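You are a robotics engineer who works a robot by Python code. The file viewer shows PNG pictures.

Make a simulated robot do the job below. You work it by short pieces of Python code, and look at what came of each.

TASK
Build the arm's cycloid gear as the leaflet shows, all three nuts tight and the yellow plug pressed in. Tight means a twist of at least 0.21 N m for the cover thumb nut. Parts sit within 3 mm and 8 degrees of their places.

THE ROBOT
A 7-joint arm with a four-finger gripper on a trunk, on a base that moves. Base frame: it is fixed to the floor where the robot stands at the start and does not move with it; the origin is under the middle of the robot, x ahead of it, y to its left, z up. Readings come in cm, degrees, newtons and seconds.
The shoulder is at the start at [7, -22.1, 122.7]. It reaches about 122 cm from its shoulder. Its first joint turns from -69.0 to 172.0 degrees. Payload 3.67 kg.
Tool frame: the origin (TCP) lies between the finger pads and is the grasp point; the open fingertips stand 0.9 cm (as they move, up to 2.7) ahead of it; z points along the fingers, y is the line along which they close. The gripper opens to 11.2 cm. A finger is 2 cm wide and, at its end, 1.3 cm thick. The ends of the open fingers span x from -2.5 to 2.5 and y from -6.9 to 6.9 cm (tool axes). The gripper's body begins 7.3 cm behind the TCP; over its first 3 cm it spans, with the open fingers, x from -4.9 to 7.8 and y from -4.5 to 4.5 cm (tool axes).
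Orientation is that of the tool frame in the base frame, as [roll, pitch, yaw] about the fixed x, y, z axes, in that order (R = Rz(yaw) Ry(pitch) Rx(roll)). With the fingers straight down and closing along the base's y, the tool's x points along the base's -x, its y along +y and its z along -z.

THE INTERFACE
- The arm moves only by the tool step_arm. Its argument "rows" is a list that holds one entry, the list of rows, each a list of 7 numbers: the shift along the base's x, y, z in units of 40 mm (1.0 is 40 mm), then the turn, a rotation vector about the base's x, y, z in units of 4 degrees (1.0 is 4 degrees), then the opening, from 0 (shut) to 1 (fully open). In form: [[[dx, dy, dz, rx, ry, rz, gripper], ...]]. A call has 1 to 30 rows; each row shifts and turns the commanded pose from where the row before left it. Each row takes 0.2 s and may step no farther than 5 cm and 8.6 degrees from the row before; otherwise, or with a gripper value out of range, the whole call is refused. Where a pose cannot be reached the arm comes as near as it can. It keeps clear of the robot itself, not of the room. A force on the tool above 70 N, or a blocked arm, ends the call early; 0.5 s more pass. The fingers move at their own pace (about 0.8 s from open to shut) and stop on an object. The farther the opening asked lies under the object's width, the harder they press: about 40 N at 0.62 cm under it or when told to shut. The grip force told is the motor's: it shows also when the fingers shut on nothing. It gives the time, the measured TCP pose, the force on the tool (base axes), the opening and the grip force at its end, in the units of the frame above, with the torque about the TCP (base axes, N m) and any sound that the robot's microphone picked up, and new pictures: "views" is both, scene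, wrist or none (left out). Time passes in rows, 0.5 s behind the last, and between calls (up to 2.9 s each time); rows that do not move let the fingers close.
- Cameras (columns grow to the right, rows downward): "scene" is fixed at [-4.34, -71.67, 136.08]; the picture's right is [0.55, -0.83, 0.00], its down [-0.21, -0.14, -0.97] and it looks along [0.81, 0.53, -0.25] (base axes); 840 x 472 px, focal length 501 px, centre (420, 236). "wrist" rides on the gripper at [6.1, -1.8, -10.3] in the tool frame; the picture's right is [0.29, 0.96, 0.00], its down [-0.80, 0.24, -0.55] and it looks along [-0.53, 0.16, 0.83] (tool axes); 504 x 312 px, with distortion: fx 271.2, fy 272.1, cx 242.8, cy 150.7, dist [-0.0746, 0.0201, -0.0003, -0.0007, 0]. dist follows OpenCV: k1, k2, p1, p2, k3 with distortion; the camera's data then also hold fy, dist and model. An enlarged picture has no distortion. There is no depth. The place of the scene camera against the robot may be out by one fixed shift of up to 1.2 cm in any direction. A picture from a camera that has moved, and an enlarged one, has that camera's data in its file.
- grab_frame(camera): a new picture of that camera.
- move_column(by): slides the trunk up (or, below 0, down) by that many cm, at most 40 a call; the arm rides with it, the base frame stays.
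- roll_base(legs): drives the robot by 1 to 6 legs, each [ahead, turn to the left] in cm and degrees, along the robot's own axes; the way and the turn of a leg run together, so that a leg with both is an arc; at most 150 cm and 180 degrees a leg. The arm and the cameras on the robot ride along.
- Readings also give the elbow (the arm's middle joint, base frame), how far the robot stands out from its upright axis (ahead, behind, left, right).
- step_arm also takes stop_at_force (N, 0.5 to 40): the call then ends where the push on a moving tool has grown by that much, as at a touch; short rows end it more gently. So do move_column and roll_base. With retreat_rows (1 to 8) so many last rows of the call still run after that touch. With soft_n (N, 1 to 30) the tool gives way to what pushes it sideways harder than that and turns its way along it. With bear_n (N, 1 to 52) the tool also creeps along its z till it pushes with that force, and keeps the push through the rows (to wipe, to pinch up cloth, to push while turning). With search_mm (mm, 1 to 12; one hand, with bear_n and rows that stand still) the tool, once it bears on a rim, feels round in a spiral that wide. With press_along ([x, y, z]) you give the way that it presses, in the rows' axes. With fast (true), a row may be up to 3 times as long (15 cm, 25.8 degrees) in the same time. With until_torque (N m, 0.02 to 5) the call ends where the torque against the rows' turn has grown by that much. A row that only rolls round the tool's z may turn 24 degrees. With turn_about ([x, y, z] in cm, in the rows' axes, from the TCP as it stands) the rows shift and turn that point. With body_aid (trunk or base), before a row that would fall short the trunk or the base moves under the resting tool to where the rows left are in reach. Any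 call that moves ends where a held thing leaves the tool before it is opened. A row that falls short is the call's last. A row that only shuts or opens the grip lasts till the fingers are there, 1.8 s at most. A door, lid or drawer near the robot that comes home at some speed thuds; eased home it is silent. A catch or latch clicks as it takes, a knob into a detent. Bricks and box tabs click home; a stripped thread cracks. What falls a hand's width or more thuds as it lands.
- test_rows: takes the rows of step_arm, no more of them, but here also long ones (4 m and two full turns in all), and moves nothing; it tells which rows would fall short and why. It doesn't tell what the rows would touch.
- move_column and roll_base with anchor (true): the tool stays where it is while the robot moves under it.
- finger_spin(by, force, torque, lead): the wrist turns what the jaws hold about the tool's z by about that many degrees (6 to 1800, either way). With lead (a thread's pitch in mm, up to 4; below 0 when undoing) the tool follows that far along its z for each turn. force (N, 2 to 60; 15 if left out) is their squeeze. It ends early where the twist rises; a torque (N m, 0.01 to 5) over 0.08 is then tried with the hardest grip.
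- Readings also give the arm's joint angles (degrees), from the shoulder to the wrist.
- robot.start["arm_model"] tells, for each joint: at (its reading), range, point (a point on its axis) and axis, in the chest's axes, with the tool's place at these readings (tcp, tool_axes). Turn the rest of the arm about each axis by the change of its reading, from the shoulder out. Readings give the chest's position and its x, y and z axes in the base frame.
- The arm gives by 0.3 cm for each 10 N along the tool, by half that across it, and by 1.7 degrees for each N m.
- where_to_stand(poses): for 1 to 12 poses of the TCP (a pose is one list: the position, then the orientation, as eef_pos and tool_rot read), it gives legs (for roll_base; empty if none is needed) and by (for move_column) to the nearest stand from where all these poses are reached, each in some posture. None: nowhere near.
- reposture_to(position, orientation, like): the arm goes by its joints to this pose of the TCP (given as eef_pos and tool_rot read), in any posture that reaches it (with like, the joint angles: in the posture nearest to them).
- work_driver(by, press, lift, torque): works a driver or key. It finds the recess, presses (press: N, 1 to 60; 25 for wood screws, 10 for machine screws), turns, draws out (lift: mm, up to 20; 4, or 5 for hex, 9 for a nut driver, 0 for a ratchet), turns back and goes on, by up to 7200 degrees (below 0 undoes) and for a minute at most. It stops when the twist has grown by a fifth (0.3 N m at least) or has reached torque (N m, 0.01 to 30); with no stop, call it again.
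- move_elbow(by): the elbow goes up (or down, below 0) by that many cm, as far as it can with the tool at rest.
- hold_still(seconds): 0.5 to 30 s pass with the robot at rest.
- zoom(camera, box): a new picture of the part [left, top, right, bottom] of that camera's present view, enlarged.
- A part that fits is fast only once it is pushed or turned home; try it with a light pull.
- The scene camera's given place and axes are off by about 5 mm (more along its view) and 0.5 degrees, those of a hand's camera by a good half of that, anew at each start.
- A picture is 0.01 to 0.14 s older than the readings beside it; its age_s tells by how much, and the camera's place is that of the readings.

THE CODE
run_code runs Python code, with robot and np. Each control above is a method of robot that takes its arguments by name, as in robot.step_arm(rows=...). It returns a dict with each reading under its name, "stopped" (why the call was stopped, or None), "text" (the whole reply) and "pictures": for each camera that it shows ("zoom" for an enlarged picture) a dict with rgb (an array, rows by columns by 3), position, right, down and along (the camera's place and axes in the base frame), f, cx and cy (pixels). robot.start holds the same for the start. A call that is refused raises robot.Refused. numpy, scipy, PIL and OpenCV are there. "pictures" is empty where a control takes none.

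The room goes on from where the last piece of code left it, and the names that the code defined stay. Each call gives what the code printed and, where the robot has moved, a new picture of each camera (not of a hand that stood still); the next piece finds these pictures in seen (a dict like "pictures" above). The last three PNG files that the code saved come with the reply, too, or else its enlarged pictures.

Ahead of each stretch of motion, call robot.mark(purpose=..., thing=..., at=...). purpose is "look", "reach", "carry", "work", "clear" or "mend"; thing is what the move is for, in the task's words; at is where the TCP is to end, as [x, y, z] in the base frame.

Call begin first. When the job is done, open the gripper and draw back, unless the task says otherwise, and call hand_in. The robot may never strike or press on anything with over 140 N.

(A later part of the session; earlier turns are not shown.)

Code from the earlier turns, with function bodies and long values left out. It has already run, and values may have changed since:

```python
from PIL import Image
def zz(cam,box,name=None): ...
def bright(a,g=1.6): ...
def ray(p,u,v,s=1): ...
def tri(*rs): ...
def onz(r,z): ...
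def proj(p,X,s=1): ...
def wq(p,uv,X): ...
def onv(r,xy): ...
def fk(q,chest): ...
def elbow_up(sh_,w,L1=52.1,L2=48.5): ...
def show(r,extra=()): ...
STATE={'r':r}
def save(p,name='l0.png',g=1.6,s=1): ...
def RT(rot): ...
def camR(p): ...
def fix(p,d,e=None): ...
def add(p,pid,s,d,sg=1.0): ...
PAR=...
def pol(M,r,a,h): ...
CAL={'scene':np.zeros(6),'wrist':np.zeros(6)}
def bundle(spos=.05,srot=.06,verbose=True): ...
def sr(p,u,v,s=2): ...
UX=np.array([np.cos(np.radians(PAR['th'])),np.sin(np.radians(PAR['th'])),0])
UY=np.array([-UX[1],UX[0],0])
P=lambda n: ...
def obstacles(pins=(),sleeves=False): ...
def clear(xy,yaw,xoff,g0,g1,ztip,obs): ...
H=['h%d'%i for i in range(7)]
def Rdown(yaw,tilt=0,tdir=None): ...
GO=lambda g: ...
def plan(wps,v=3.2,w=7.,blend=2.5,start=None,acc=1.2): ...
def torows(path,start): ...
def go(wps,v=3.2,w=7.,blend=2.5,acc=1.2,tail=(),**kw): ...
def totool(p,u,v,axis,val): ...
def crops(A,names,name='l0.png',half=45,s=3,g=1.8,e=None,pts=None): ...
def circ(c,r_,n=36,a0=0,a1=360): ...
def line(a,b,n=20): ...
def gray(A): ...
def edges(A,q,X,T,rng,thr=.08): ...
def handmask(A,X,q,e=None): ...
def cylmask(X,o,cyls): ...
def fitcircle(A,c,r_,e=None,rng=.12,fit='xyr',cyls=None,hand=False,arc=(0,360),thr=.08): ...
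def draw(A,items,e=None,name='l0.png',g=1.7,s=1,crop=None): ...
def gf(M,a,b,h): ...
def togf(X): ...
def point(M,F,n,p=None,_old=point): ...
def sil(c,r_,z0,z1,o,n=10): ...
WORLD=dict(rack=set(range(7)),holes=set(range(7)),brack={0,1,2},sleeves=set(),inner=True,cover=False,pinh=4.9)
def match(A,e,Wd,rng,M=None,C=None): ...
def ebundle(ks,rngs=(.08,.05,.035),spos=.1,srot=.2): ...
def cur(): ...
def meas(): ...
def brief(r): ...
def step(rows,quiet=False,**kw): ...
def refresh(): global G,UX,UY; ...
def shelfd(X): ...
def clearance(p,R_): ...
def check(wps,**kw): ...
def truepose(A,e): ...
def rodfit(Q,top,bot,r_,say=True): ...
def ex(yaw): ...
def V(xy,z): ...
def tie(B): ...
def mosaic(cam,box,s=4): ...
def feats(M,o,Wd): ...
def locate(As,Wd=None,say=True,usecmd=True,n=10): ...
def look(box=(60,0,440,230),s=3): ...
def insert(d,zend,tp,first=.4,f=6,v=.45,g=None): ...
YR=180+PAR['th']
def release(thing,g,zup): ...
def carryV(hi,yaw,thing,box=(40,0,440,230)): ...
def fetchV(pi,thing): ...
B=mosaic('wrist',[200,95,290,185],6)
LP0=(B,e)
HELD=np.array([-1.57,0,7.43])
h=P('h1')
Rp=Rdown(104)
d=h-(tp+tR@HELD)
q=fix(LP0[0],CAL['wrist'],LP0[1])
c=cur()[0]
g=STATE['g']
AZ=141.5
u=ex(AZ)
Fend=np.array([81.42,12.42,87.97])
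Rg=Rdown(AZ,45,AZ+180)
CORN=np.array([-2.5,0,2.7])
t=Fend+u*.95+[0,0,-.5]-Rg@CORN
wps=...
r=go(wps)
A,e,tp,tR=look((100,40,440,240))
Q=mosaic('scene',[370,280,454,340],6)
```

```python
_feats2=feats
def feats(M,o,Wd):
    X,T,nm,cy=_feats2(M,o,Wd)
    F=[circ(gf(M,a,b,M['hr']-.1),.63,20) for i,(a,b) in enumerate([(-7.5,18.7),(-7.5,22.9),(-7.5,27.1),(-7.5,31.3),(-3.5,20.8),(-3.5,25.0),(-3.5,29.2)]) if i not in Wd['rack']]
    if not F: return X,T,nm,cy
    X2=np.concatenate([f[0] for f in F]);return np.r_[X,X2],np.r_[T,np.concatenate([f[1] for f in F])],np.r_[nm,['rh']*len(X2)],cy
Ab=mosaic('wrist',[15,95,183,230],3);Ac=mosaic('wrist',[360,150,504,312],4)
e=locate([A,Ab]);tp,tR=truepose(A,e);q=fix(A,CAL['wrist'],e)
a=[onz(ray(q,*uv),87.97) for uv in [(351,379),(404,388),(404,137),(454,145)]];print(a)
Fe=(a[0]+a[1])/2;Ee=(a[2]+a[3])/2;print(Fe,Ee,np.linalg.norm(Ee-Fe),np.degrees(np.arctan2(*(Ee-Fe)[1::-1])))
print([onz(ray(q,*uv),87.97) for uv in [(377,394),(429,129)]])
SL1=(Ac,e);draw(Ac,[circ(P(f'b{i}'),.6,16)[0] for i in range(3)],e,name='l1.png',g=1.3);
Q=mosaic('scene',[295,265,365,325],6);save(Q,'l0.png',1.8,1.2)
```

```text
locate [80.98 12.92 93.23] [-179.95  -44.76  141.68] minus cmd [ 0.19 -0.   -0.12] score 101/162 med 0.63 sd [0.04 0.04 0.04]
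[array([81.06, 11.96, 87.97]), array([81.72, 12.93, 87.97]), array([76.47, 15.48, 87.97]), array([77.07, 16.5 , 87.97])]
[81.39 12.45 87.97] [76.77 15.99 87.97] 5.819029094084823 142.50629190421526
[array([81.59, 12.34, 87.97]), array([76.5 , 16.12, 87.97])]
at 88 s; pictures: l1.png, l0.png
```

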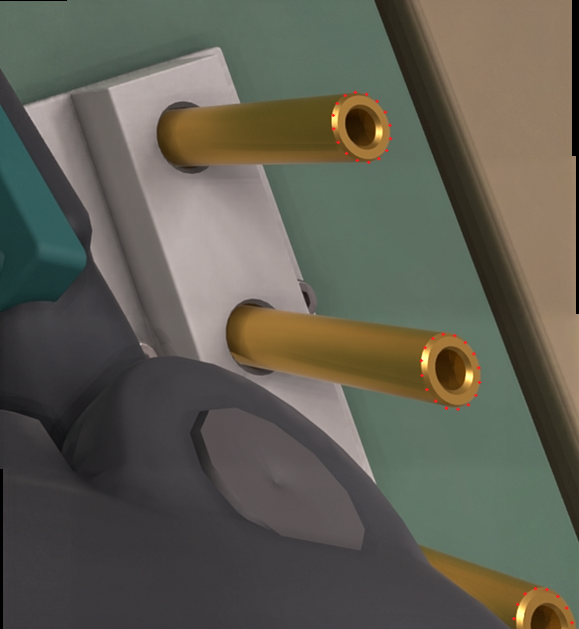

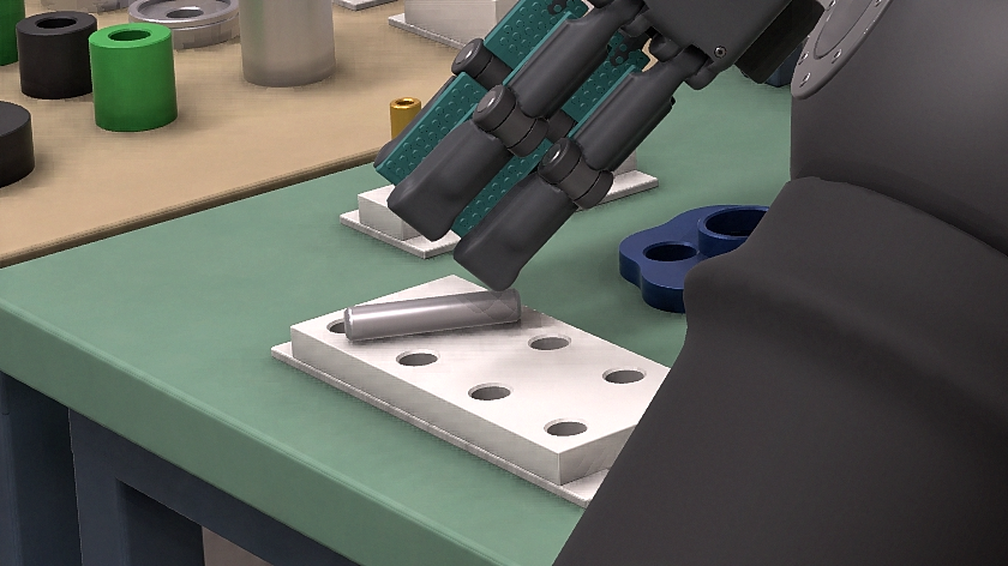

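```python
AZ=142.5;u=ex(AZ);mid=(Fe+Ee)/2;Fend=mid-u*3.0;Rg=Rdown(AZ,45,AZ+180)
t=Fend+u*.95+[0,0,-.54]-Rg@CORN;off=cur()[0]-tp
r=go([(t+off+[0,0,.6],Rg,GO(2.3)),(t+off,Rg,GO(2.2))],v=.8,blend=.3,stop_at_force=3)
A=mosaic('wrist',[15,40,330,230],3);e=locate([A]);tp,tR=truepose(A,e);print('corner',tp+tR@CORN,'pin ends in tool',tR.T@(Fend-tp),tR.T@(Fend+6*u-tp))
Q=mosaic('scene',[295,265,365,325],6);save(Q,'l0.png',1.8,1.2)
```

```text
t 88.9 pos [80.68, 13.04, 91.2] rot [-179.7, -45.4, 142.1] F [0.0, 1.2, 2.4] T [0.01, 0.01, 0.03] gap 2.25 gf 0.1 el [57.04, -27.86, 108.84] q [136.7, 9.8, 51.8, 73.0, 6.5, -92.0, 80.0] 
locate [80.74 12.86 91.3 ] [-179.61  -45.15  142.25] minus cmd [ 0.11 -0.03  0.07] score 85/130 med 0.5 sd [0.02 0.03 0.02]
corner [80.6  12.94 87.62] pin ends in tool [-2.96  0.09  1.74] [1.27 0.09 5.99]
at 89 s; pictures: scene, wrist, l0.png
```

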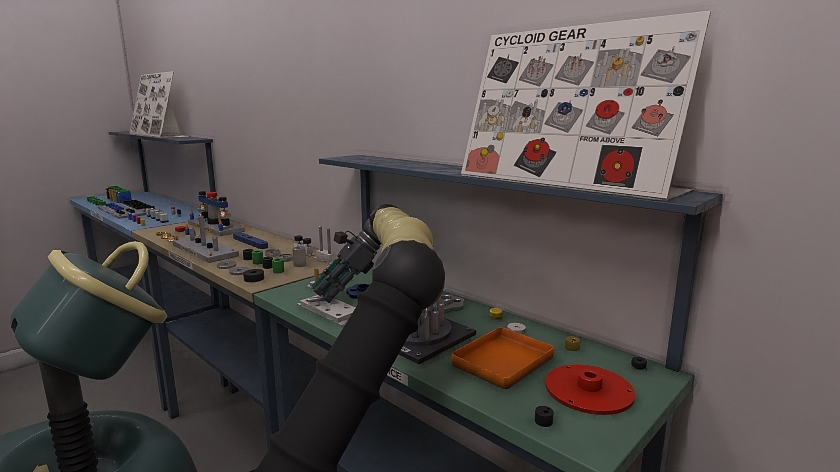

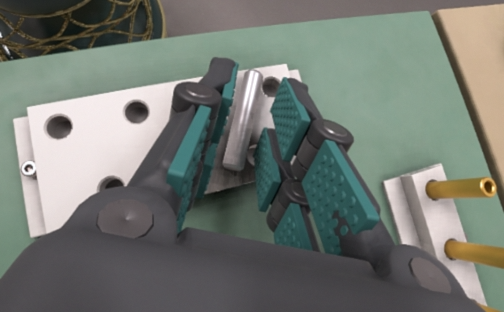

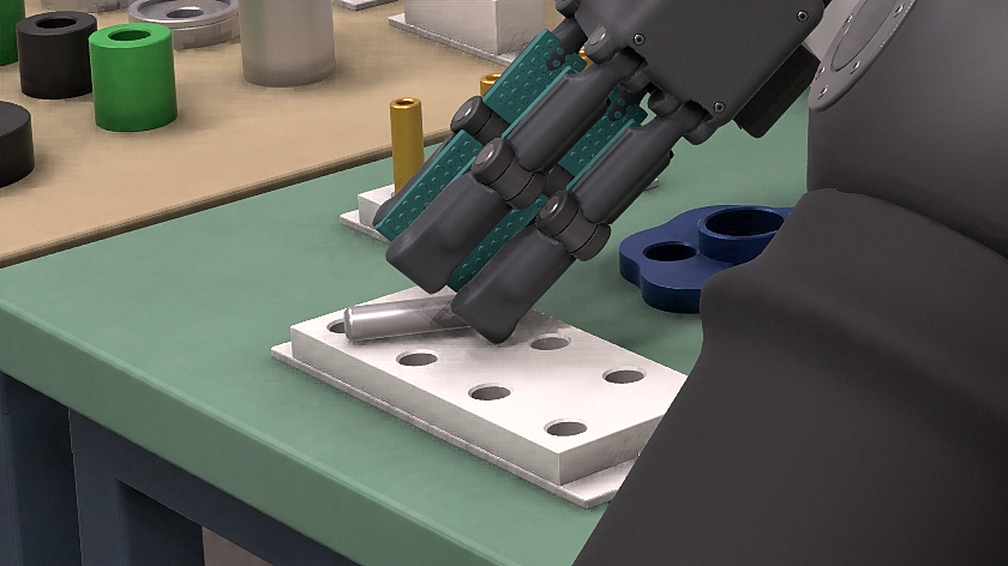

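```python
r=step([[0,0,0,0,0,0,0.0]]);assert 1.0<r['finger_gap']<1.35
TOP=np.array([-2.96,0,1.74]);HELD=np.array([1.27,0,5.99])
ax=(HELD-TOP)/np.linalg.norm(HELD-TOP);print(np.degrees(np.arctan2(ax[0],ax[2])))
h=P('h6');YP=155;Rp=Rdown(YP,45,YP);c,Rc=cur();t=h+[0,0,1.0]-Rp@HELD;print(Rp@ax,t,t+Rp@[2.5,0,2.8])
wps=[(c+[0,0,2.5],None,0),(np.array([76,6,98.5]),Rdown(146,15,146+180),0),(V(t+ex(YP)*2.2+[0,4,0],98),Rdown(153,35,153),0),(t+ex(YP)*1.5+[0,0,1.5],Rp,0),(t,Rp,0)]
check(wps)
path,_=plan(wps)
for p_,R_,g_ in path: print(p_+R_@HELD,p_+R_@TOP,p_+R_@[2.5,0,2.8],min((round(float(np.linalg.norm((p_+R_@(TOP+(HELD-TOP)*k))[:2]-o[0])-o[1]-.6),1),o[3]) if (p_+R_@(TOP+(HELD-TOP)*k))[2]<o[2]+.6 else (9,'') for o in obstacles([k for k in H if k!='h6']) for k in(0,.5,1)))
```

```text
t 89.5 pos [80.69, 13.01, 91.19] rot [179.7, -45.4, 142.6] F [-0.4, 0.2, -0.8] T [0.01, -0.01, 0.01] gap 1.17 gf 39.8 el [57.1, -28.41, 108.93] q [136.8, 10.0, 51.8, 73.3, 6.4, -91.6, 79.7] 
   > mean force: [-0.26, 0.29, 1.73]
44.86486869509921
[ 0. -0. -1.] [ 71.66 -11.66  94.13] [ 71.86 -11.74  90.38]
rows 18 shelf clearance wrist/forearm/body [ 1.76  1.56 10.16] every row is in reach
[76.56 16.01 88.59] [81.31 12.36 88.6 ] [77.66 15.17 91.71] (20.5, 'tL')
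[76.45 15.83 90.21] [81.2  12.18 90.24] [77.54 14.99 93.34] (20.3, 'tL')
[75.82 14.16 90.88] [80.59 10.6  91.6 ] [76.62 13.55 94.15] (18.6, 'tL')
[75.14 12.26 91.43] [79.86  8.84 92.85] [75.63 11.89 94.79] (16.7, 'tL')
[74.52 10.34 92.04] [79.11  7.1  94.14] [74.68 10.21 95.46] (9, '')
[73.94  8.39 92.68] [78.34  5.38 95.42] [73.78  8.49 96.09] (9, '')
[73.52  6.36 92.81] [77.66  3.61 96.16] [73.02  6.68 96.18] (9, '')
[73.23  4.28 92.52] [77.04  1.8  96.43] [72.39  4.78 95.79] (9, '')
[72.97  2.18 92.29] [76.39  0.01 96.71] [71.79  2.86 95.43] (9, '')
[72.73  0.09 92.14] [75.71 -1.75 97.01] [71.23  0.93 95.1 ] (7.6, 'sL')
[72.49 -1.99 92.08] [74.99 -3.49 97.33] [70.69 -1.01 94.81] (6.1, 'sL')
[72.26 -4.07 92.11] [74.22 -5.2  97.66] [70.17 -2.95 94.58] (4.9, 'sL')
[72.02 -6.12 92.21] [73.42 -6.89 97.99] [69.68 -4.9  94.39] (4.2, 'sL')
[72.12 -8.43 91.98] [72.94 -8.84 97.91] [69.56 -7.13 93.84] (3.8, 'sL')
[ 72.86 -10.98  91.07] [ 73.14 -11.12  97.05] [70.11 -9.67 92.62] (3.8, 'tL')
[ 73.68 -12.53  90.13] [ 73.67 -12.53  96.13] [ 70.85 -11.21  91.52] (2.6, 'o0')
[ 74.43 -12.94  89.28] [ 74.41 -12.94  95.28] [ 71.59 -11.62  90.67] (1.8, 'o0')
[ 74.69 -13.07  88.99] [ 74.68 -13.06  94.99] [ 71.86 -11.74  90.38] (1.5, 'o0')
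at 90 s; pictures: scene, wrist
```

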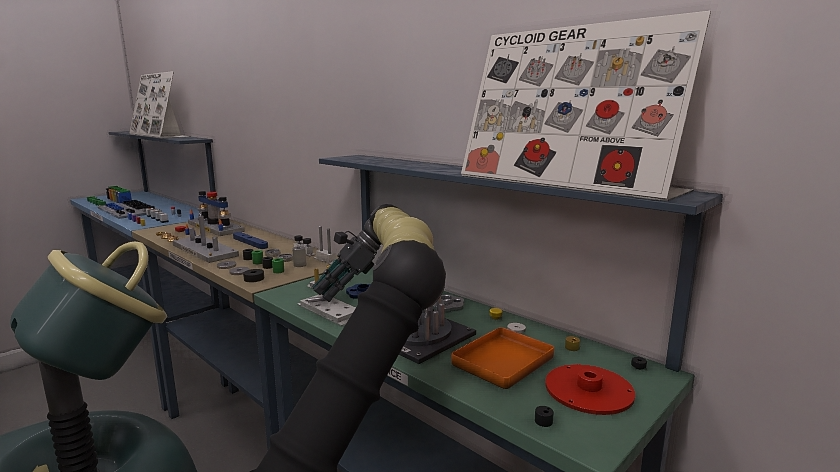

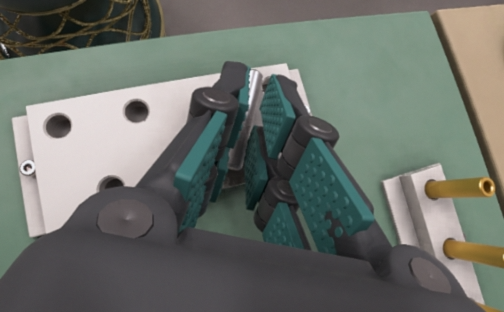

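```python
robot.mark(purpose='mend',thing='fallen ring pin',at=[float(t[0]),float(t[1]),92.2])
r=go(wps)
A,e,tp,tR=look((40,0,440,230))
Q=mosaic('scene',[360,285,444,345],6);save(Q,'l1.png',1.8,1.2)
d=h-(tp+tR@HELD);print('hole minus bottom',d);rodfit(Q,tp+tR@TOP,tp+tR@HELD,.6)
draw(A,[feats(PAR,A['position'],WORLD)[0],circ(tp+tR@HELD,.6,12)[0],circ(tp+tR@TOP,.6,12)[0]],e,s=.9);
```

```text
t 93.4 pos [71.79, -11.55, 94.1] rot [180.0, 44.6, 155.2] F [0.6, 0.3, 0.1] T [0.02, 0.05, 0.02] gap 1.17 gf 40.0 el [38.68, -49.04, 113.32] q [157.1, 34.8, 64.1, 121.3, -80.3, -87.4, 98.4] 
locate [ 71.51 -11.6   93.98] [-179.92   44.83  155.31] minus cmd [-0.16  0.06 -0.15] score 155/198 med 0.21 sd [0.02 0.02 0.01]
hole minus bottom [ 0.17 -0.07 -0.84]
lat [ 0.6 -0.8  0. ] offsets [[-0.01   nan -0.11 -0.19 -0.06]
 [-0.14  0.22 -0.06 -0.04 -0.04]]
at 93 s; pictures: scene, wrist, l1.png, l0.png
```

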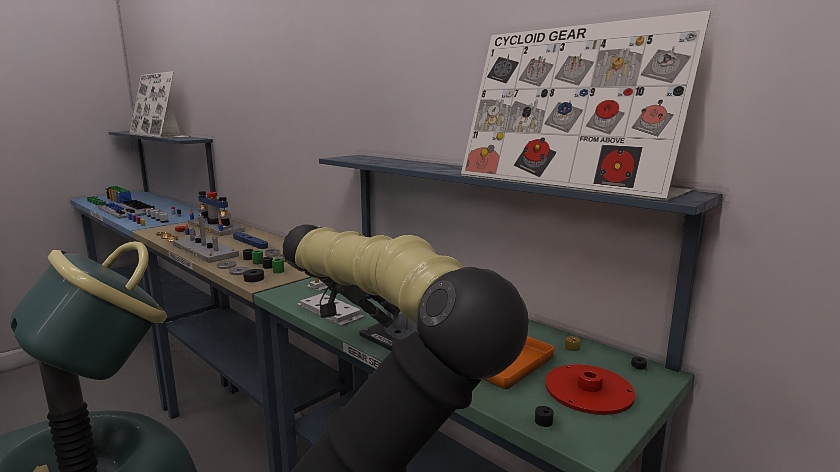

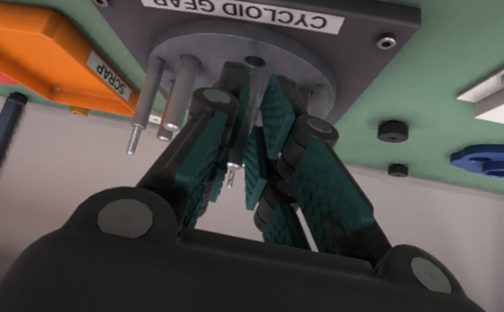

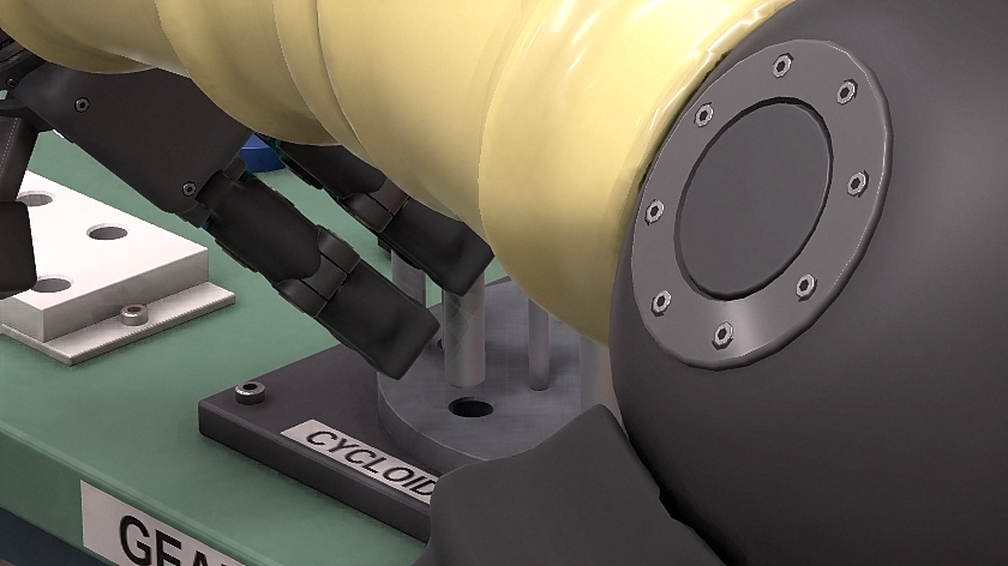

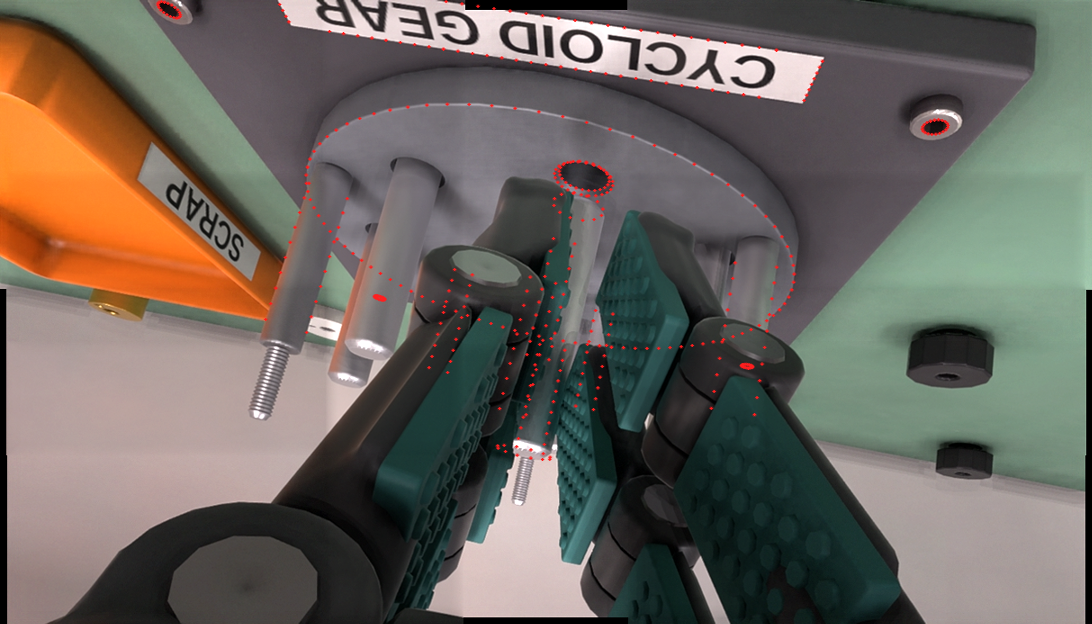

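```python
r=insert(np.array([.21,-.09]),92.0,tp,first=.5,f=5)
Q=mosaic('scene',[360,285,444,345],6);save(Q,'l1.png',1.8,1.)
```

```text
t 94.9 pos [71.96, -11.75, 92.91] rot [179.9, 44.6, 155.2] F [0.2, -0.2, -1.7] T [0.0, 0.02, -0.03] gap 1.17 gf 39.7 el [40.68, -49.9, 111.82] q [153.8, 36.0, 67.0, 122.2, -82.4, -89.6, 99.6] STOP stopped in row 5: the force on the tool changed by as much as was asked; the commanded pose now lies on the row's line, as far along as the tool got
   > stopped in row 5: the force on the tool changed by as much as was asked; the commanded pose now lies on the row's line, as far along as the tool got
at 95 s; pictures: scene, wrist, l1.png
```

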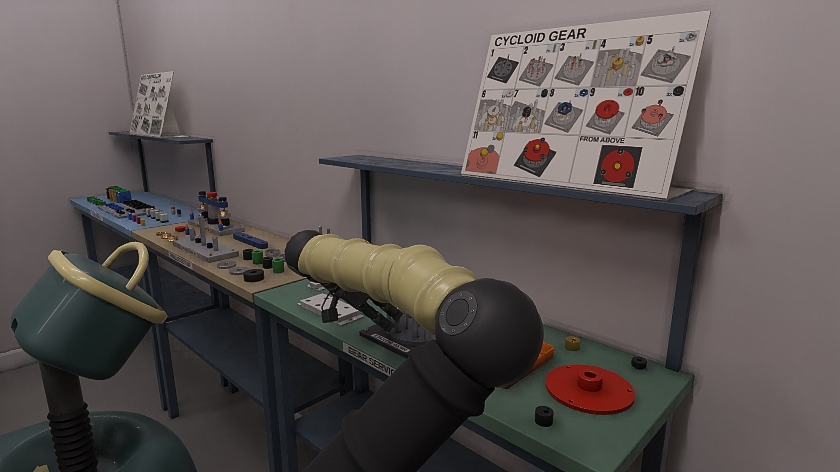

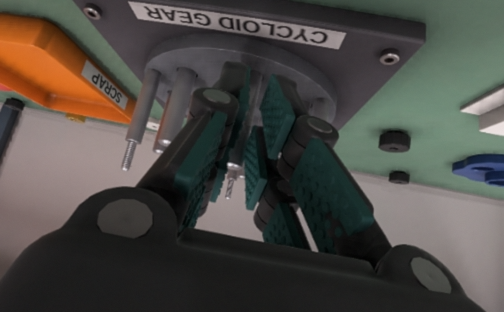

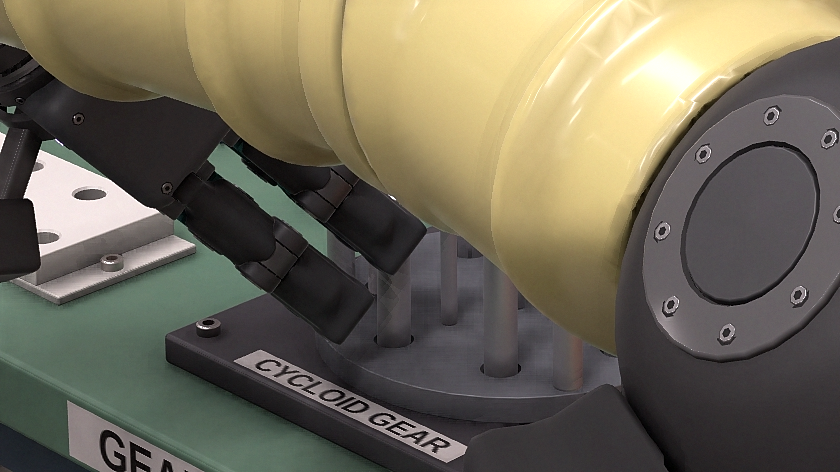

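```python
A,e,tp,tR=look((40,0,440,230))
print('hole minus bottom',h-(tp+tR@HELD))
Q=mosaic('scene',[385,305,427,335],6);rodfit(Q,tp+tR@(TOP+(HELD-TOP)*.4),tp+tR@HELD,.6)
draw(Q,[line(h+[0,0,.1]+s_*np.array([.36,-.48,0]),h+[0,0,4]+s_*np.array([.36,-.48,0]),10)[0] for s_ in(-1,1)],name='l1.png',g=2.2)
B=mosaic('wrist',[210,40,294,92],6);save(B,'l0.png',2.5,1.5)
```

```text
locate [ 71.75 -11.76  92.88] [179.94  44.86 155.21] minus cmd [-0.13 -0.01 -0.03] score 155/195 med 0.17 sd [0.02 0.02 0.01]
hole minus bottom [-0.08  0.08  0.26]
lat [ 0.59 -0.81  0.  ] offsets [[-0.01  0.   -0.09 -0.11 -0.11]
 [  nan -0.11 -0.07 -0.1   0.  ]]
at 95 s; pictures: l1.png, l0.png
```

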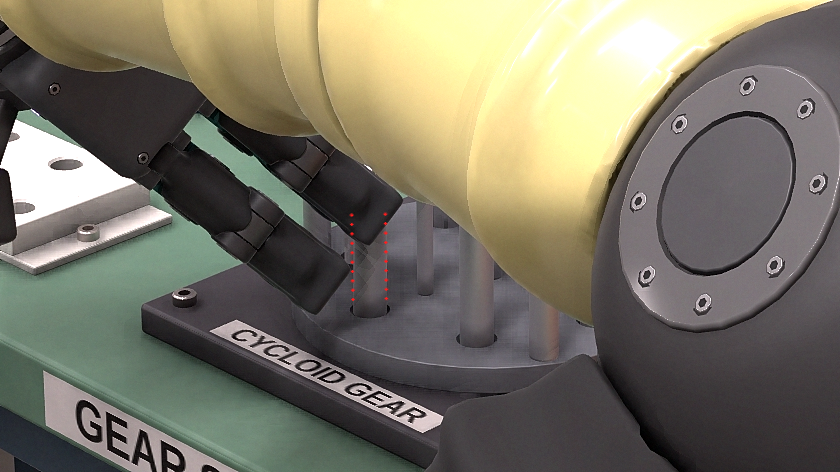

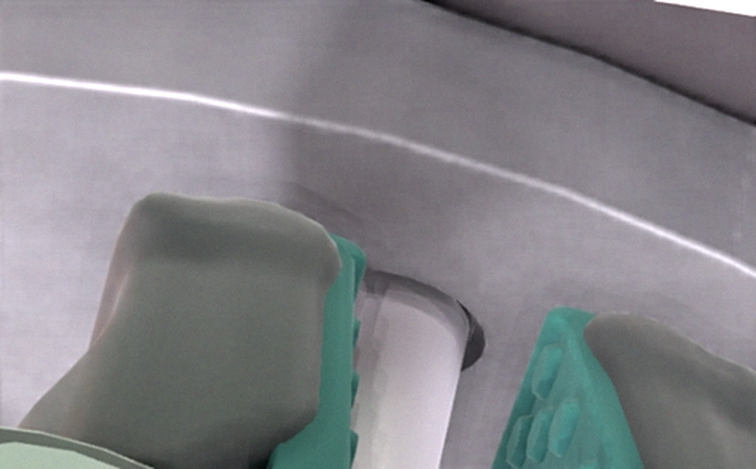

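```python
r=insert(np.array([-.02,.04]),92.0,tp,first=.2,f=8,v=.3)
for on in('o0','o1','o2'):
    obs=[o for o in obstacles(H,True) if o[3]!=on]
    obs=[(o[0],o[1],93.05 if o[3][0]=='h' else o[2],o[3]) for o in obs]
    for xo in(-1.9,0,1.9):
        for zt_ in(91.6,93.25):
            L=[(clear(P(on)[:2],y,xo,1.15 if xo else .4,1.7,zt_,obs),y) for y in range(60,300,4)]
            print(on,xo,zt_,max(L),[y for c_,y in L if c_[0]>.3] if zt_<93 else [y for c_,y in L if c_[0]>.5][::2])
q=fix(SL1[0],CAL['wrist'],SL1[1])
for i in range(2): print(fitcircle(SL1[0],P(f'b{i}')-[0,0,.1],.6,SL1[1],.1),fitcircle(SL1[0],P(f'b{i}')-[0,0,.1],.33,SL1[1],.08),P(f'b{i}'))
```

```text
t 96.2 pos [71.84, -11.66, 92.28] rot [-179.9, 45.1, 155.2] F [-2.6, -3.2, 4.0] T [-0.13, -0.02, -0.06] gap 1.17 gf 39.7 el [40.79, -49.88, 111.56] q [153.7, 35.8, 66.5, 123.0, -83.1, -89.2, 100.5] 
o0 -1.9 91.6 ((-0.06, 'h6'), 160) []
o0 -1.9 93.25 ((1.86, 'c'), 156) [124, 132, 140, 148, 156, 164, 172, 180, 188, 196, 204, 212]
o0 0 91.6 ((-0.08, 'h6'), 248) []
o0 0 93.25 ((0.41, 'c'), 244) []
o0 1.9 91.6 ((-0.2, 'o2'), 116) []
o0 1.9 93.25 ((0.37, 'c'), 272) []
o1 -1.9 91.6 ((-0.1, 'h1'), 72) []
o1 -1.9 93.25 ((1.53, 'c'), 60) [60, 68, 76, 84, 92]
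o1 0 91.6 ((-0.11, 'd'), 152) []
o1 0 93.25 ((0.41, 'c'), 124) []
o1 1.9 91.6 ((-0.1, 'h1'), 252) []
o1 1.9 93.25 ((1.86, 'c'), 216) [184, 192, 200, 208, 216, 224, 232, 240, 248, 256, 264, 272]
o2 -1.9 91.6 ((-0.06, 'h4'), 244) []
o2 -1.9 93.25 ((1.86, 'c'), 276) [244, 252, 260, 268, 276, 284, 292]
o2 0 91.6 ((-0.09, 'c'), 156) []
o2 0 93.25 ((0.41, 'c'), 184) []
o2 1.9 91.6 ((-0.06, 'h4'), 64) []
o2 1.9 93.25 ((1.86, 'c'), 96) [64, 72, 80, 88, 96, 104, 112, 120, 128, 136, 144, 152]
(array([88.68, 24.9 , 91.05,  0.6 ]), 70, 0.2) (array([88.68, 24.89, 91.05,  0.32]), 63, 0.14) [88.65 24.81 91.15]
(array([92.74, 24.03, 91.05,  0.6 ]), 35, 0.69) (array([92.78, 24.07, 91.05,  0.4 ]), 54, 0.54) [92.77 24.03 91.15]
at 96 s; pictures: scene, wrist
```

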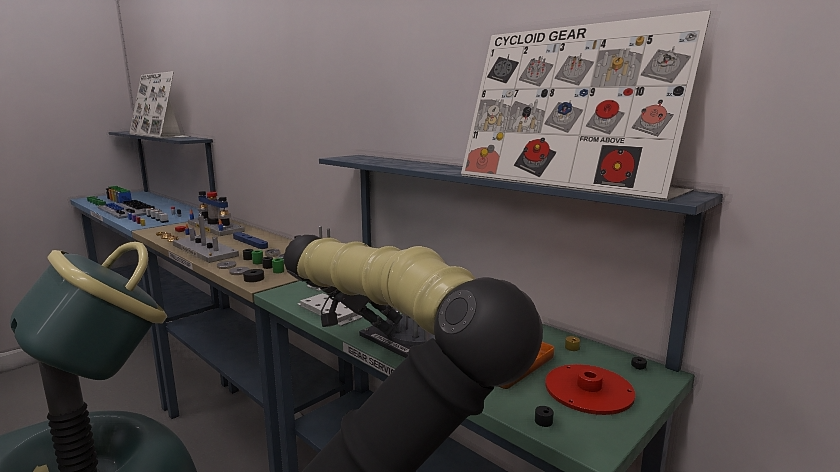

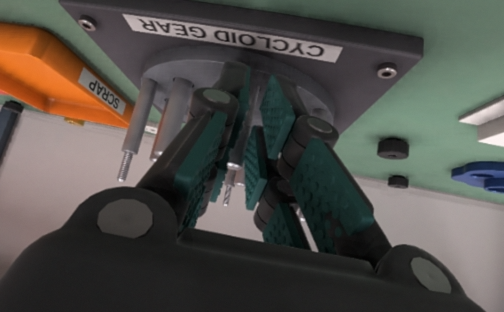

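```python
def fingerpts(g0,g1,zt_=2.9):
    xs=np.r_[np.linspace(.5,2.5,9),-np.linspace(.5,2.5,9)];ys=np.linspace(g0/2,g1/2+1.3,6);ys=np.r_[ys,-ys]
    return np.array([[x,y,z] for x in xs for y in ys for z in(zt_,zt_-.4,zt_-.8,zt_-1.3,zt_-2,zt_-3)])
def clear3(p,R_,FP,obs):
    X=FP@R_.T+p;best=(9,'')
    for c_,r_,top,n in obs:
        dr=np.linalg.norm(X[:,:2]-c_,axis=1)-r_;dz=X[:,2]-top
        d=np.where((dr>0)&(dz>0),np.hypot(dr,dz),np.maximum(dr,dz)).min()
        if d<best[0]: best=(round(float(d),2),n)
    return best
FP=fingerpts(1.15,1.65)
for on in('o0','o1','o2'):
    obs=[(o[0],o[1],93.02 if o[3][0]=='h' else o[2],o[3]) for o in obstacles(H,True) if o[3]!=on]
    for tilt in(20,30):
        for ztop in(92.8,93.3):
            L=[]
            for y in range(80,290,5):
                R_=Rdown(y,tilt,y);p_=V(P(on),ztop-1.1)-R_@np.array([1.8,0,2.7]);L.append((clear3(p_,R_,FP,obs),y))
            print(on,tilt,ztop,max(L),[y for c_,y in L if c_[0]>.3])
```

```text
o0 20 92.8 ((0.07, 'o2'), 155) []
o0 20 93.3 ((0.15, 'c'), 155) []
o0 30 92.8 ((0.16, 'c'), 155) []
o0 30 93.3 ((0.19, 'c'), 155) []
o1 20 92.8 ((-0.05, 'c'), 90) []
o1 20 93.3 ((0.01, 'h2'), 100) []
o1 30 92.8 ((-0.04, 'd'), 170) []
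o1 30 93.3 ((0.23, 'c'), 255) []
o2 20 92.8 ((0.03, 'd'), 275) []
o2 20 93.3 ((0.15, 'c'), 275) []
o2 30 92.8 ((0.12, 'h4'), 275) []
o2 30 93.3 ((0.19, 'c'), 275) []
at 96 s; pictures: none, as the robot has not moved
```

```python
WORLD['holes']=set()
GP=np.array([1.6,0,2.7])
for on,ys in(('o1',range(160,230,10)),('o2',range(110,190,10)),('o0',range(130,210,10))):
    obs=[(o[0],o[1],93.02 if o[3][0]=='h' else o[2],o[3]) for o in obstacles(H,True) if o[3]!=on];out=[]
    for y in ys:
        R_=Rdown(y,20,y)
        for ztop in np.arange(93,96,.1):
            if clear3(V(P(on),ztop-1.15)-R_@GP,R_,FP,obs)[0]>=.3: break
        out.append((y,round(float(ztop),1)))
    print(on,out)
release('ring pin 4',2.0,97)
c,Rc=cur();g=STATE['g']
Rg=Rdown(YR,20,YR);b=P('b2');t=V(b,b[2]-1.15)-Rg@GP
wps=[(c-Rc[:,2]*2.5+[0,0,.6],None,g),(c-Rc[:,2]*3.5+[0,3,3.5],Rdown(158,38,158),g),(V(t-UX*7-UY*6,97.5),Rg,GO(2.4)),(t-UX*1+[0,0,2.6],Rg,GO(2.4)),(t,Rg,GO(2.4))]
check(wps)
robot.mark(purpose='reach',thing='bronze sleeve 1',at=[float(x) for x in t])
r=go(wps,blend=2)
A=mosaic('wrist',[140,0,400,200],4);save(A,'l0.png',1.3,.9)
Q=mosaic('scene',[370,280,454,345],6);save(Q,'l1.png',1.8,1.)
```

```text
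o1 [(160, 94.9), (170, 94.7), (180, 94.6), (190, 94.5), (200, 94.4), (210, 94.2), (220, 94.2)]
o2 [(110, 94.3), (120, 94.4), (130, 94.6), (140, 94.7), (150, 94.8), (160, 95.4), (170, 95.4), (180, 95.1)]
o0 [(130, 94.4), (140, 94.3), (150, 94.2), (160, 94.3), (170, 94.3), (180, 94.4), (190, 94.4), (200, 94.4)]
rows 20 shelf clearance wrist/forearm/body [3.48 3.28 7.19] every row is in reach
t 101.6 pos [97.64, 23.2, 93.37] rot [180.0, 19.8, 169.5] F [0.0, 0.1, 0.3] T [0.0, 0.03, 0.01] gap 2.37 gf 0.0 el [60.71, -11.97, 104.03] q [128.4, -7.4, 72.6, 49.6, -65.1, -90.7, 63.3]
at 102 s; pictures: scene, wrist, l0.png, l1.png
```

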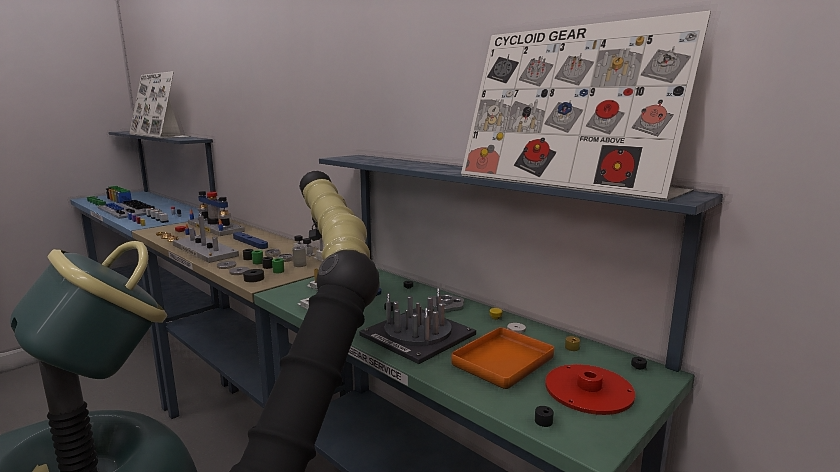

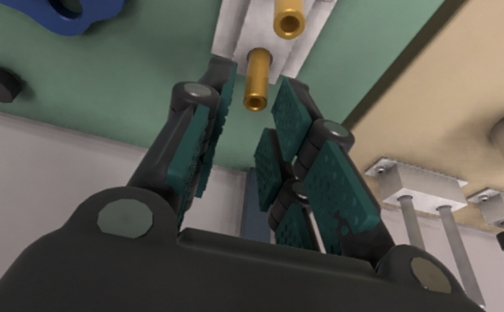

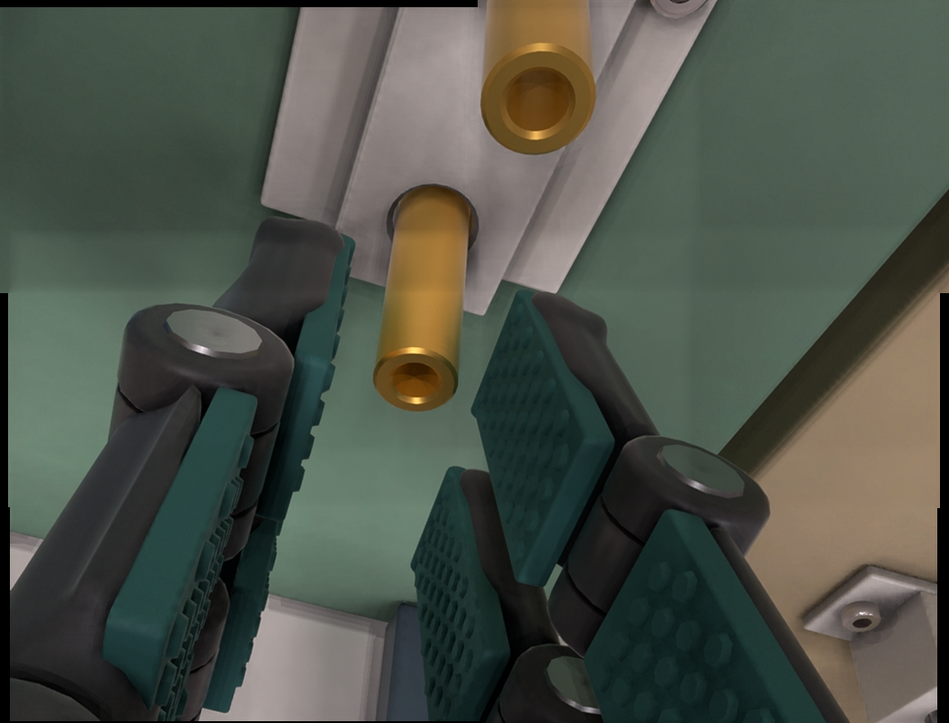

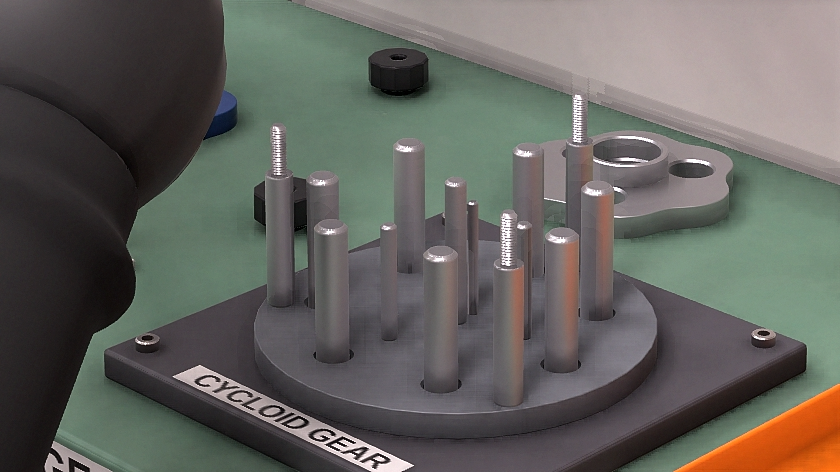

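```python
def pinheights(Q):
    out=[]
    for n in H:
        q=fix(Q,CAL['scene']);best=None
        x,k,m=fitcircle(Q,P(n)+[0,0,5.0],.46,None,.12,'z',arc=(-40,120));out.append(round(float(x[2]-PAR['zt']),2))
    return out
print(pinheights(Q))
e=np.zeros(6);tp,tR=truepose(A,e);print(tp,A['eef_read'],cur()[0])
for i in(1,2):
    b=P(f'b{i}');x,n,m=fitcircle(A,b-[0,0,.06],.6,e,.25,'xy');x2,n2,m2=fitcircle(A,x[:3],.6,e,.05,'xyz');x3,_,m3=fitcircle(A,x[:3],.6,e,.05,'xyr');print(x,n,m,x2,m2,x3,m3,b,'tool',tR.T@(x[:3]-tp))
hh,n,m=fitcircle(A,V(P('b2'),87.37),.72,e,.2,'xy',arc=(80,260));print(hh,n,m,tR.T@(hh[:3]-tp))
draw(A,[circ(x[:3],.6,16)[0],circ(hh[:3],.72,16)[0]],e,s=1.5,crop=(330,150,600,470),g=1.2);
```

```text
[5.04, 5.05, 5.02, 5.04, 5.04, 5.04, 5.04]
[97.44 23.11 93.18] [97.64 23.2  93.37] [97.43 23.14 93.08]
[92.94 24.02 91.09  0.6 ] 72 0.48 [92.98 24.03 91.01  0.6 ] 0.09 [92.94 24.02 91.09  0.6 ] 0.09 [92.77 24.03 91.15] tool [5.03 0.08 0.41]
[97.06 23.25 91.09  0.6 ] 72 0.48 [97.17 23.25 90.96  0.6 ] 0.17 [97.05 23.25 91.09  0.59] 0.17 [96.86 23.25 91.15] tool [1.09 0.07 1.83]
[97.04 23.26 87.37  0.72] 72 0.59 [2.37 0.08 5.32]
at 102 s; pictures: l0.png
```

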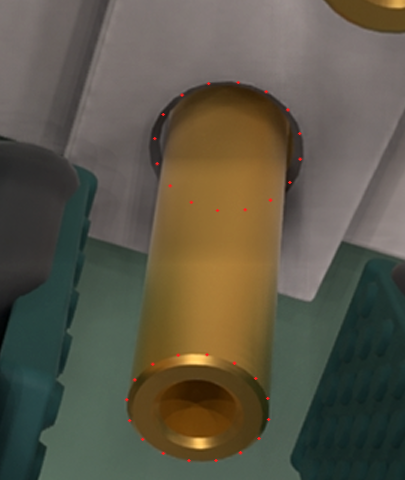

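```python
AX=np.array([np.sin(np.radians(20)),0,np.cos(np.radians(20))])
TOP=np.array([1.04,0,1.85]);HELD=TOP+AX*4.8
r=step([[0,0,0,0,0,0,0.0]],quiet=True);print(r['finger_gap'],r['force']);assert r['finger_gap']>1.05
WORLD['brack']={0,1}
o=P('o1');YP=198;Rp=Rdown(YP,20,YP);c,Rc=cur();t=o+[0,0,.5]-Rp@HELD
wps=[(c+[0,0,2.4],None,0),(c-UX*4-UY*5+[0,0,4.5],None,0),(V(t+UY*9,102.7),Rdown(190,20,190),0),(V(t,102.7),Rp,0),(t,Rp,0)]
check(wps,blend=1.5)
robot.mark(purpose='carry',thing='bronze sleeve 1',at=[float(t[0]),float(t[1]),96.3])
r=go(wps,blend=1.5)
A,e,tp,tR=look((40,0,440,230))
Q=mosaic('scene',[385,270,455,330],6);save(Q,'l1.png',1.8,1.2)
d=o-(tp+tR@HELD);print('pin top minus bottom',d);rodfit(Q,tp+tR@(TOP+AX*1.5),tp+tR@HELD,.6)
draw(A,[feats(PAR,A['position'],WORLD)[0],circ(tp+tR@HELD,.6,12)[0],circ(tp+tR@TOP,.6,12)[0]],e,s=1);
```

```text
1.18 [0.2, 0.6, -0.1]
rows 18 shelf clearance wrist/forearm/body [2.85 2.65 5.82] every row is in reach
t 106.5 pos [82.22, -13.41, 99.93] rot [179.9, 19.9, -162.2] F [0.6, -0.6, 0.0] T [0.01, 0.03, -0.01] gap 1.18 gf 39.7 el [48.93, -52.49, 103.79] q [137.6, 39.5, 80.8, 94.6, -63.8, -92.4, 38.2] 
locate [ 82.03 -13.47  99.89] [-179.91   19.93 -162.02] minus cmd [-0.07 -0.04  0.08] score 115/155 med 0.35 sd [0.03 0.02 0.04]
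pin top minus bottom [ 0.08  0.05 -0.58]
lat [ 0.56 -0.83  0.  ] offsets [[ 0.02  0.01  0.   -0.   -0.01]
 [ 0.08 -0.03 -0.04 -0.04 -0.05]]
at 106 s; pictures: scene, wrist, l1.png, l0.png
```

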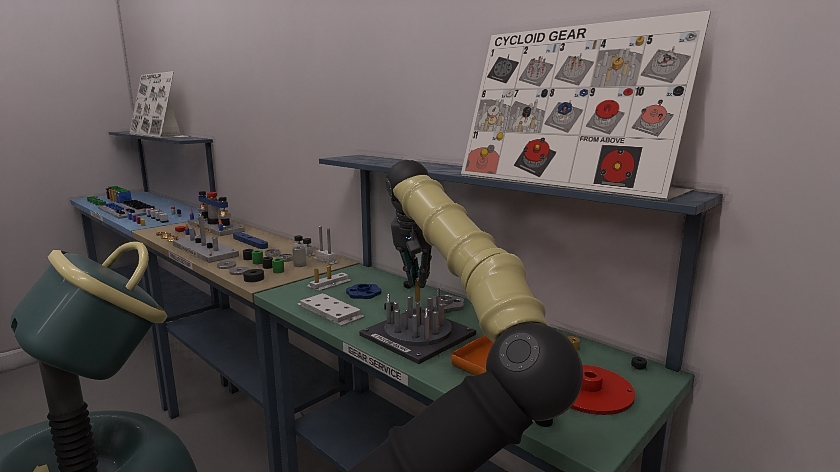

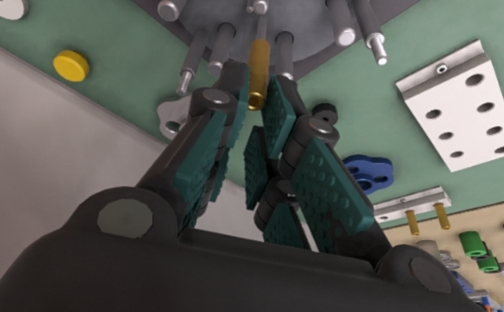

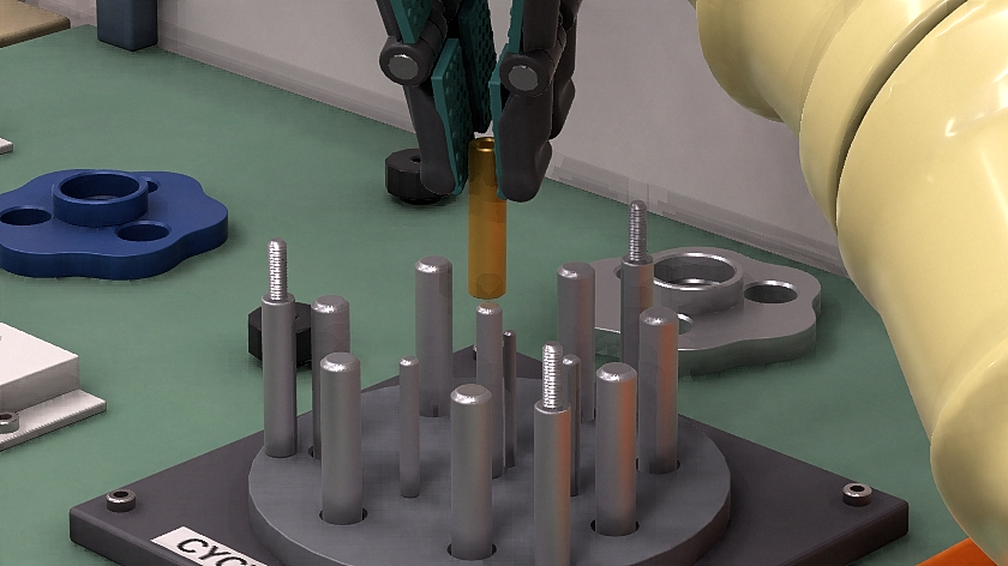

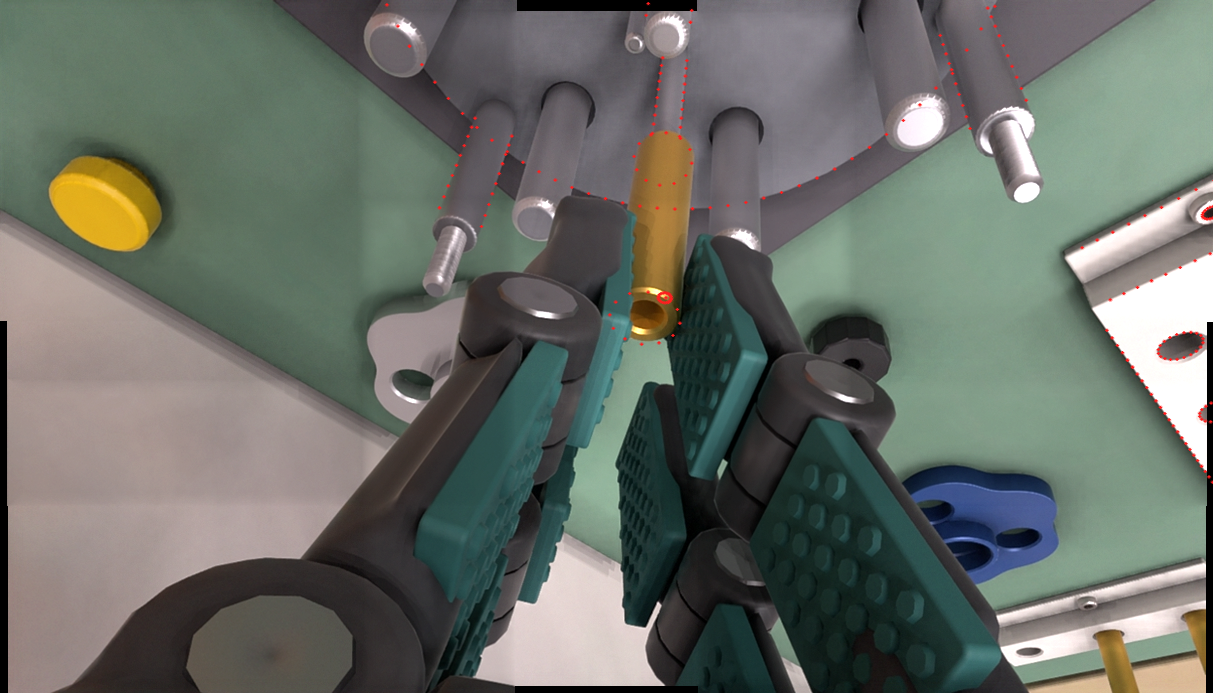

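```python
B=mosaic('wrist',[215,15,299,67],6);bt=tp+tR@HELD
xw,n,m=fitcircle(B,bt+[0,0,.05],.6,e,.12,'z',arc=(150,245));print(xw,n,m)
xs,n,m=fitcircle(Q,bt+[0,0,.05],.6,None,.2,'z',arc=(170,260));print(xs,n,m)
im1=draw(B,[circ(xw[:3],.6,16)[0]],e,name=None,g=1.4);im2=draw(Q,[circ(xs[:3],.6,16)[0]],None,name=None,s=4,crop=(360,205,450,283),g=1.8)
Image.fromarray(np.hstack([im1[:312],im2[:312]])).save('l0.png')
```

```text
[ 81.7  -13.59  92.91   0.6 ] 54 1.17
[ 81.7  -13.59  92.87   0.6 ] 72 0.19
at 106 s; pictures: l0.png
```

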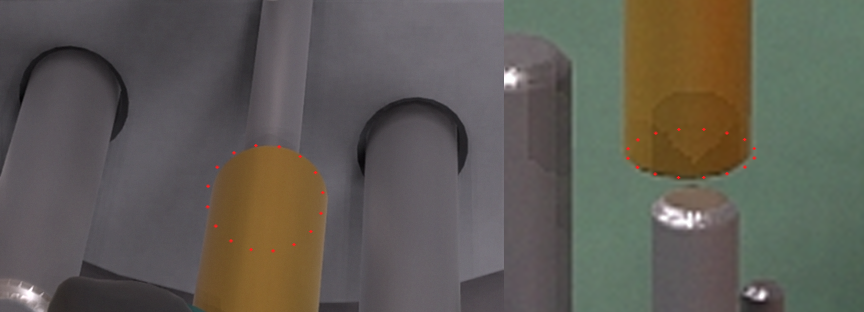

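```python
def lowest(on,R_,TOP,sleeves,m=.3):
    obs=[(o[0],o[1],93.05 if o[3][0]=='h' else o[2],o[3]) for o in obstacles(H,False) if o[3]!=on]+[(P(k)[:2],.6,93.05,k) for k in sleeves]
    for ztop in np.arange(93,96,.05):
        p_=V(P(on),ztop)-R_@TOP
        if clear3(p_,R_,FP,obs)[0]>=m: return p_[2],ztop
zend,ztop=lowest('o1',tR,TOP,[]);print(zend,ztop)
r=insert(np.array([.06,.01]),zend,tp,first=.25,f=5,v=.5)
Q=mosaic('scene',[385,270,455,330],6);save(Q,'l1.png',1.8,1.)
```

```text
96.24371664561369 94.14999999999993
t 108.5 pos [82.39, -13.33, 96.17] rot [179.8, 19.9, -162.2] F [-0.2, 0.1, -0.1] T [0.03, -0.01, -0.03] gap 1.18 gf 40.2 el [49.02, -53.54, 102.4] q [136.2, 40.9, 79.8, 98.3, -65.3, -89.8, 39.7]
at 109 s; pictures: scene, wrist, l1.png
```

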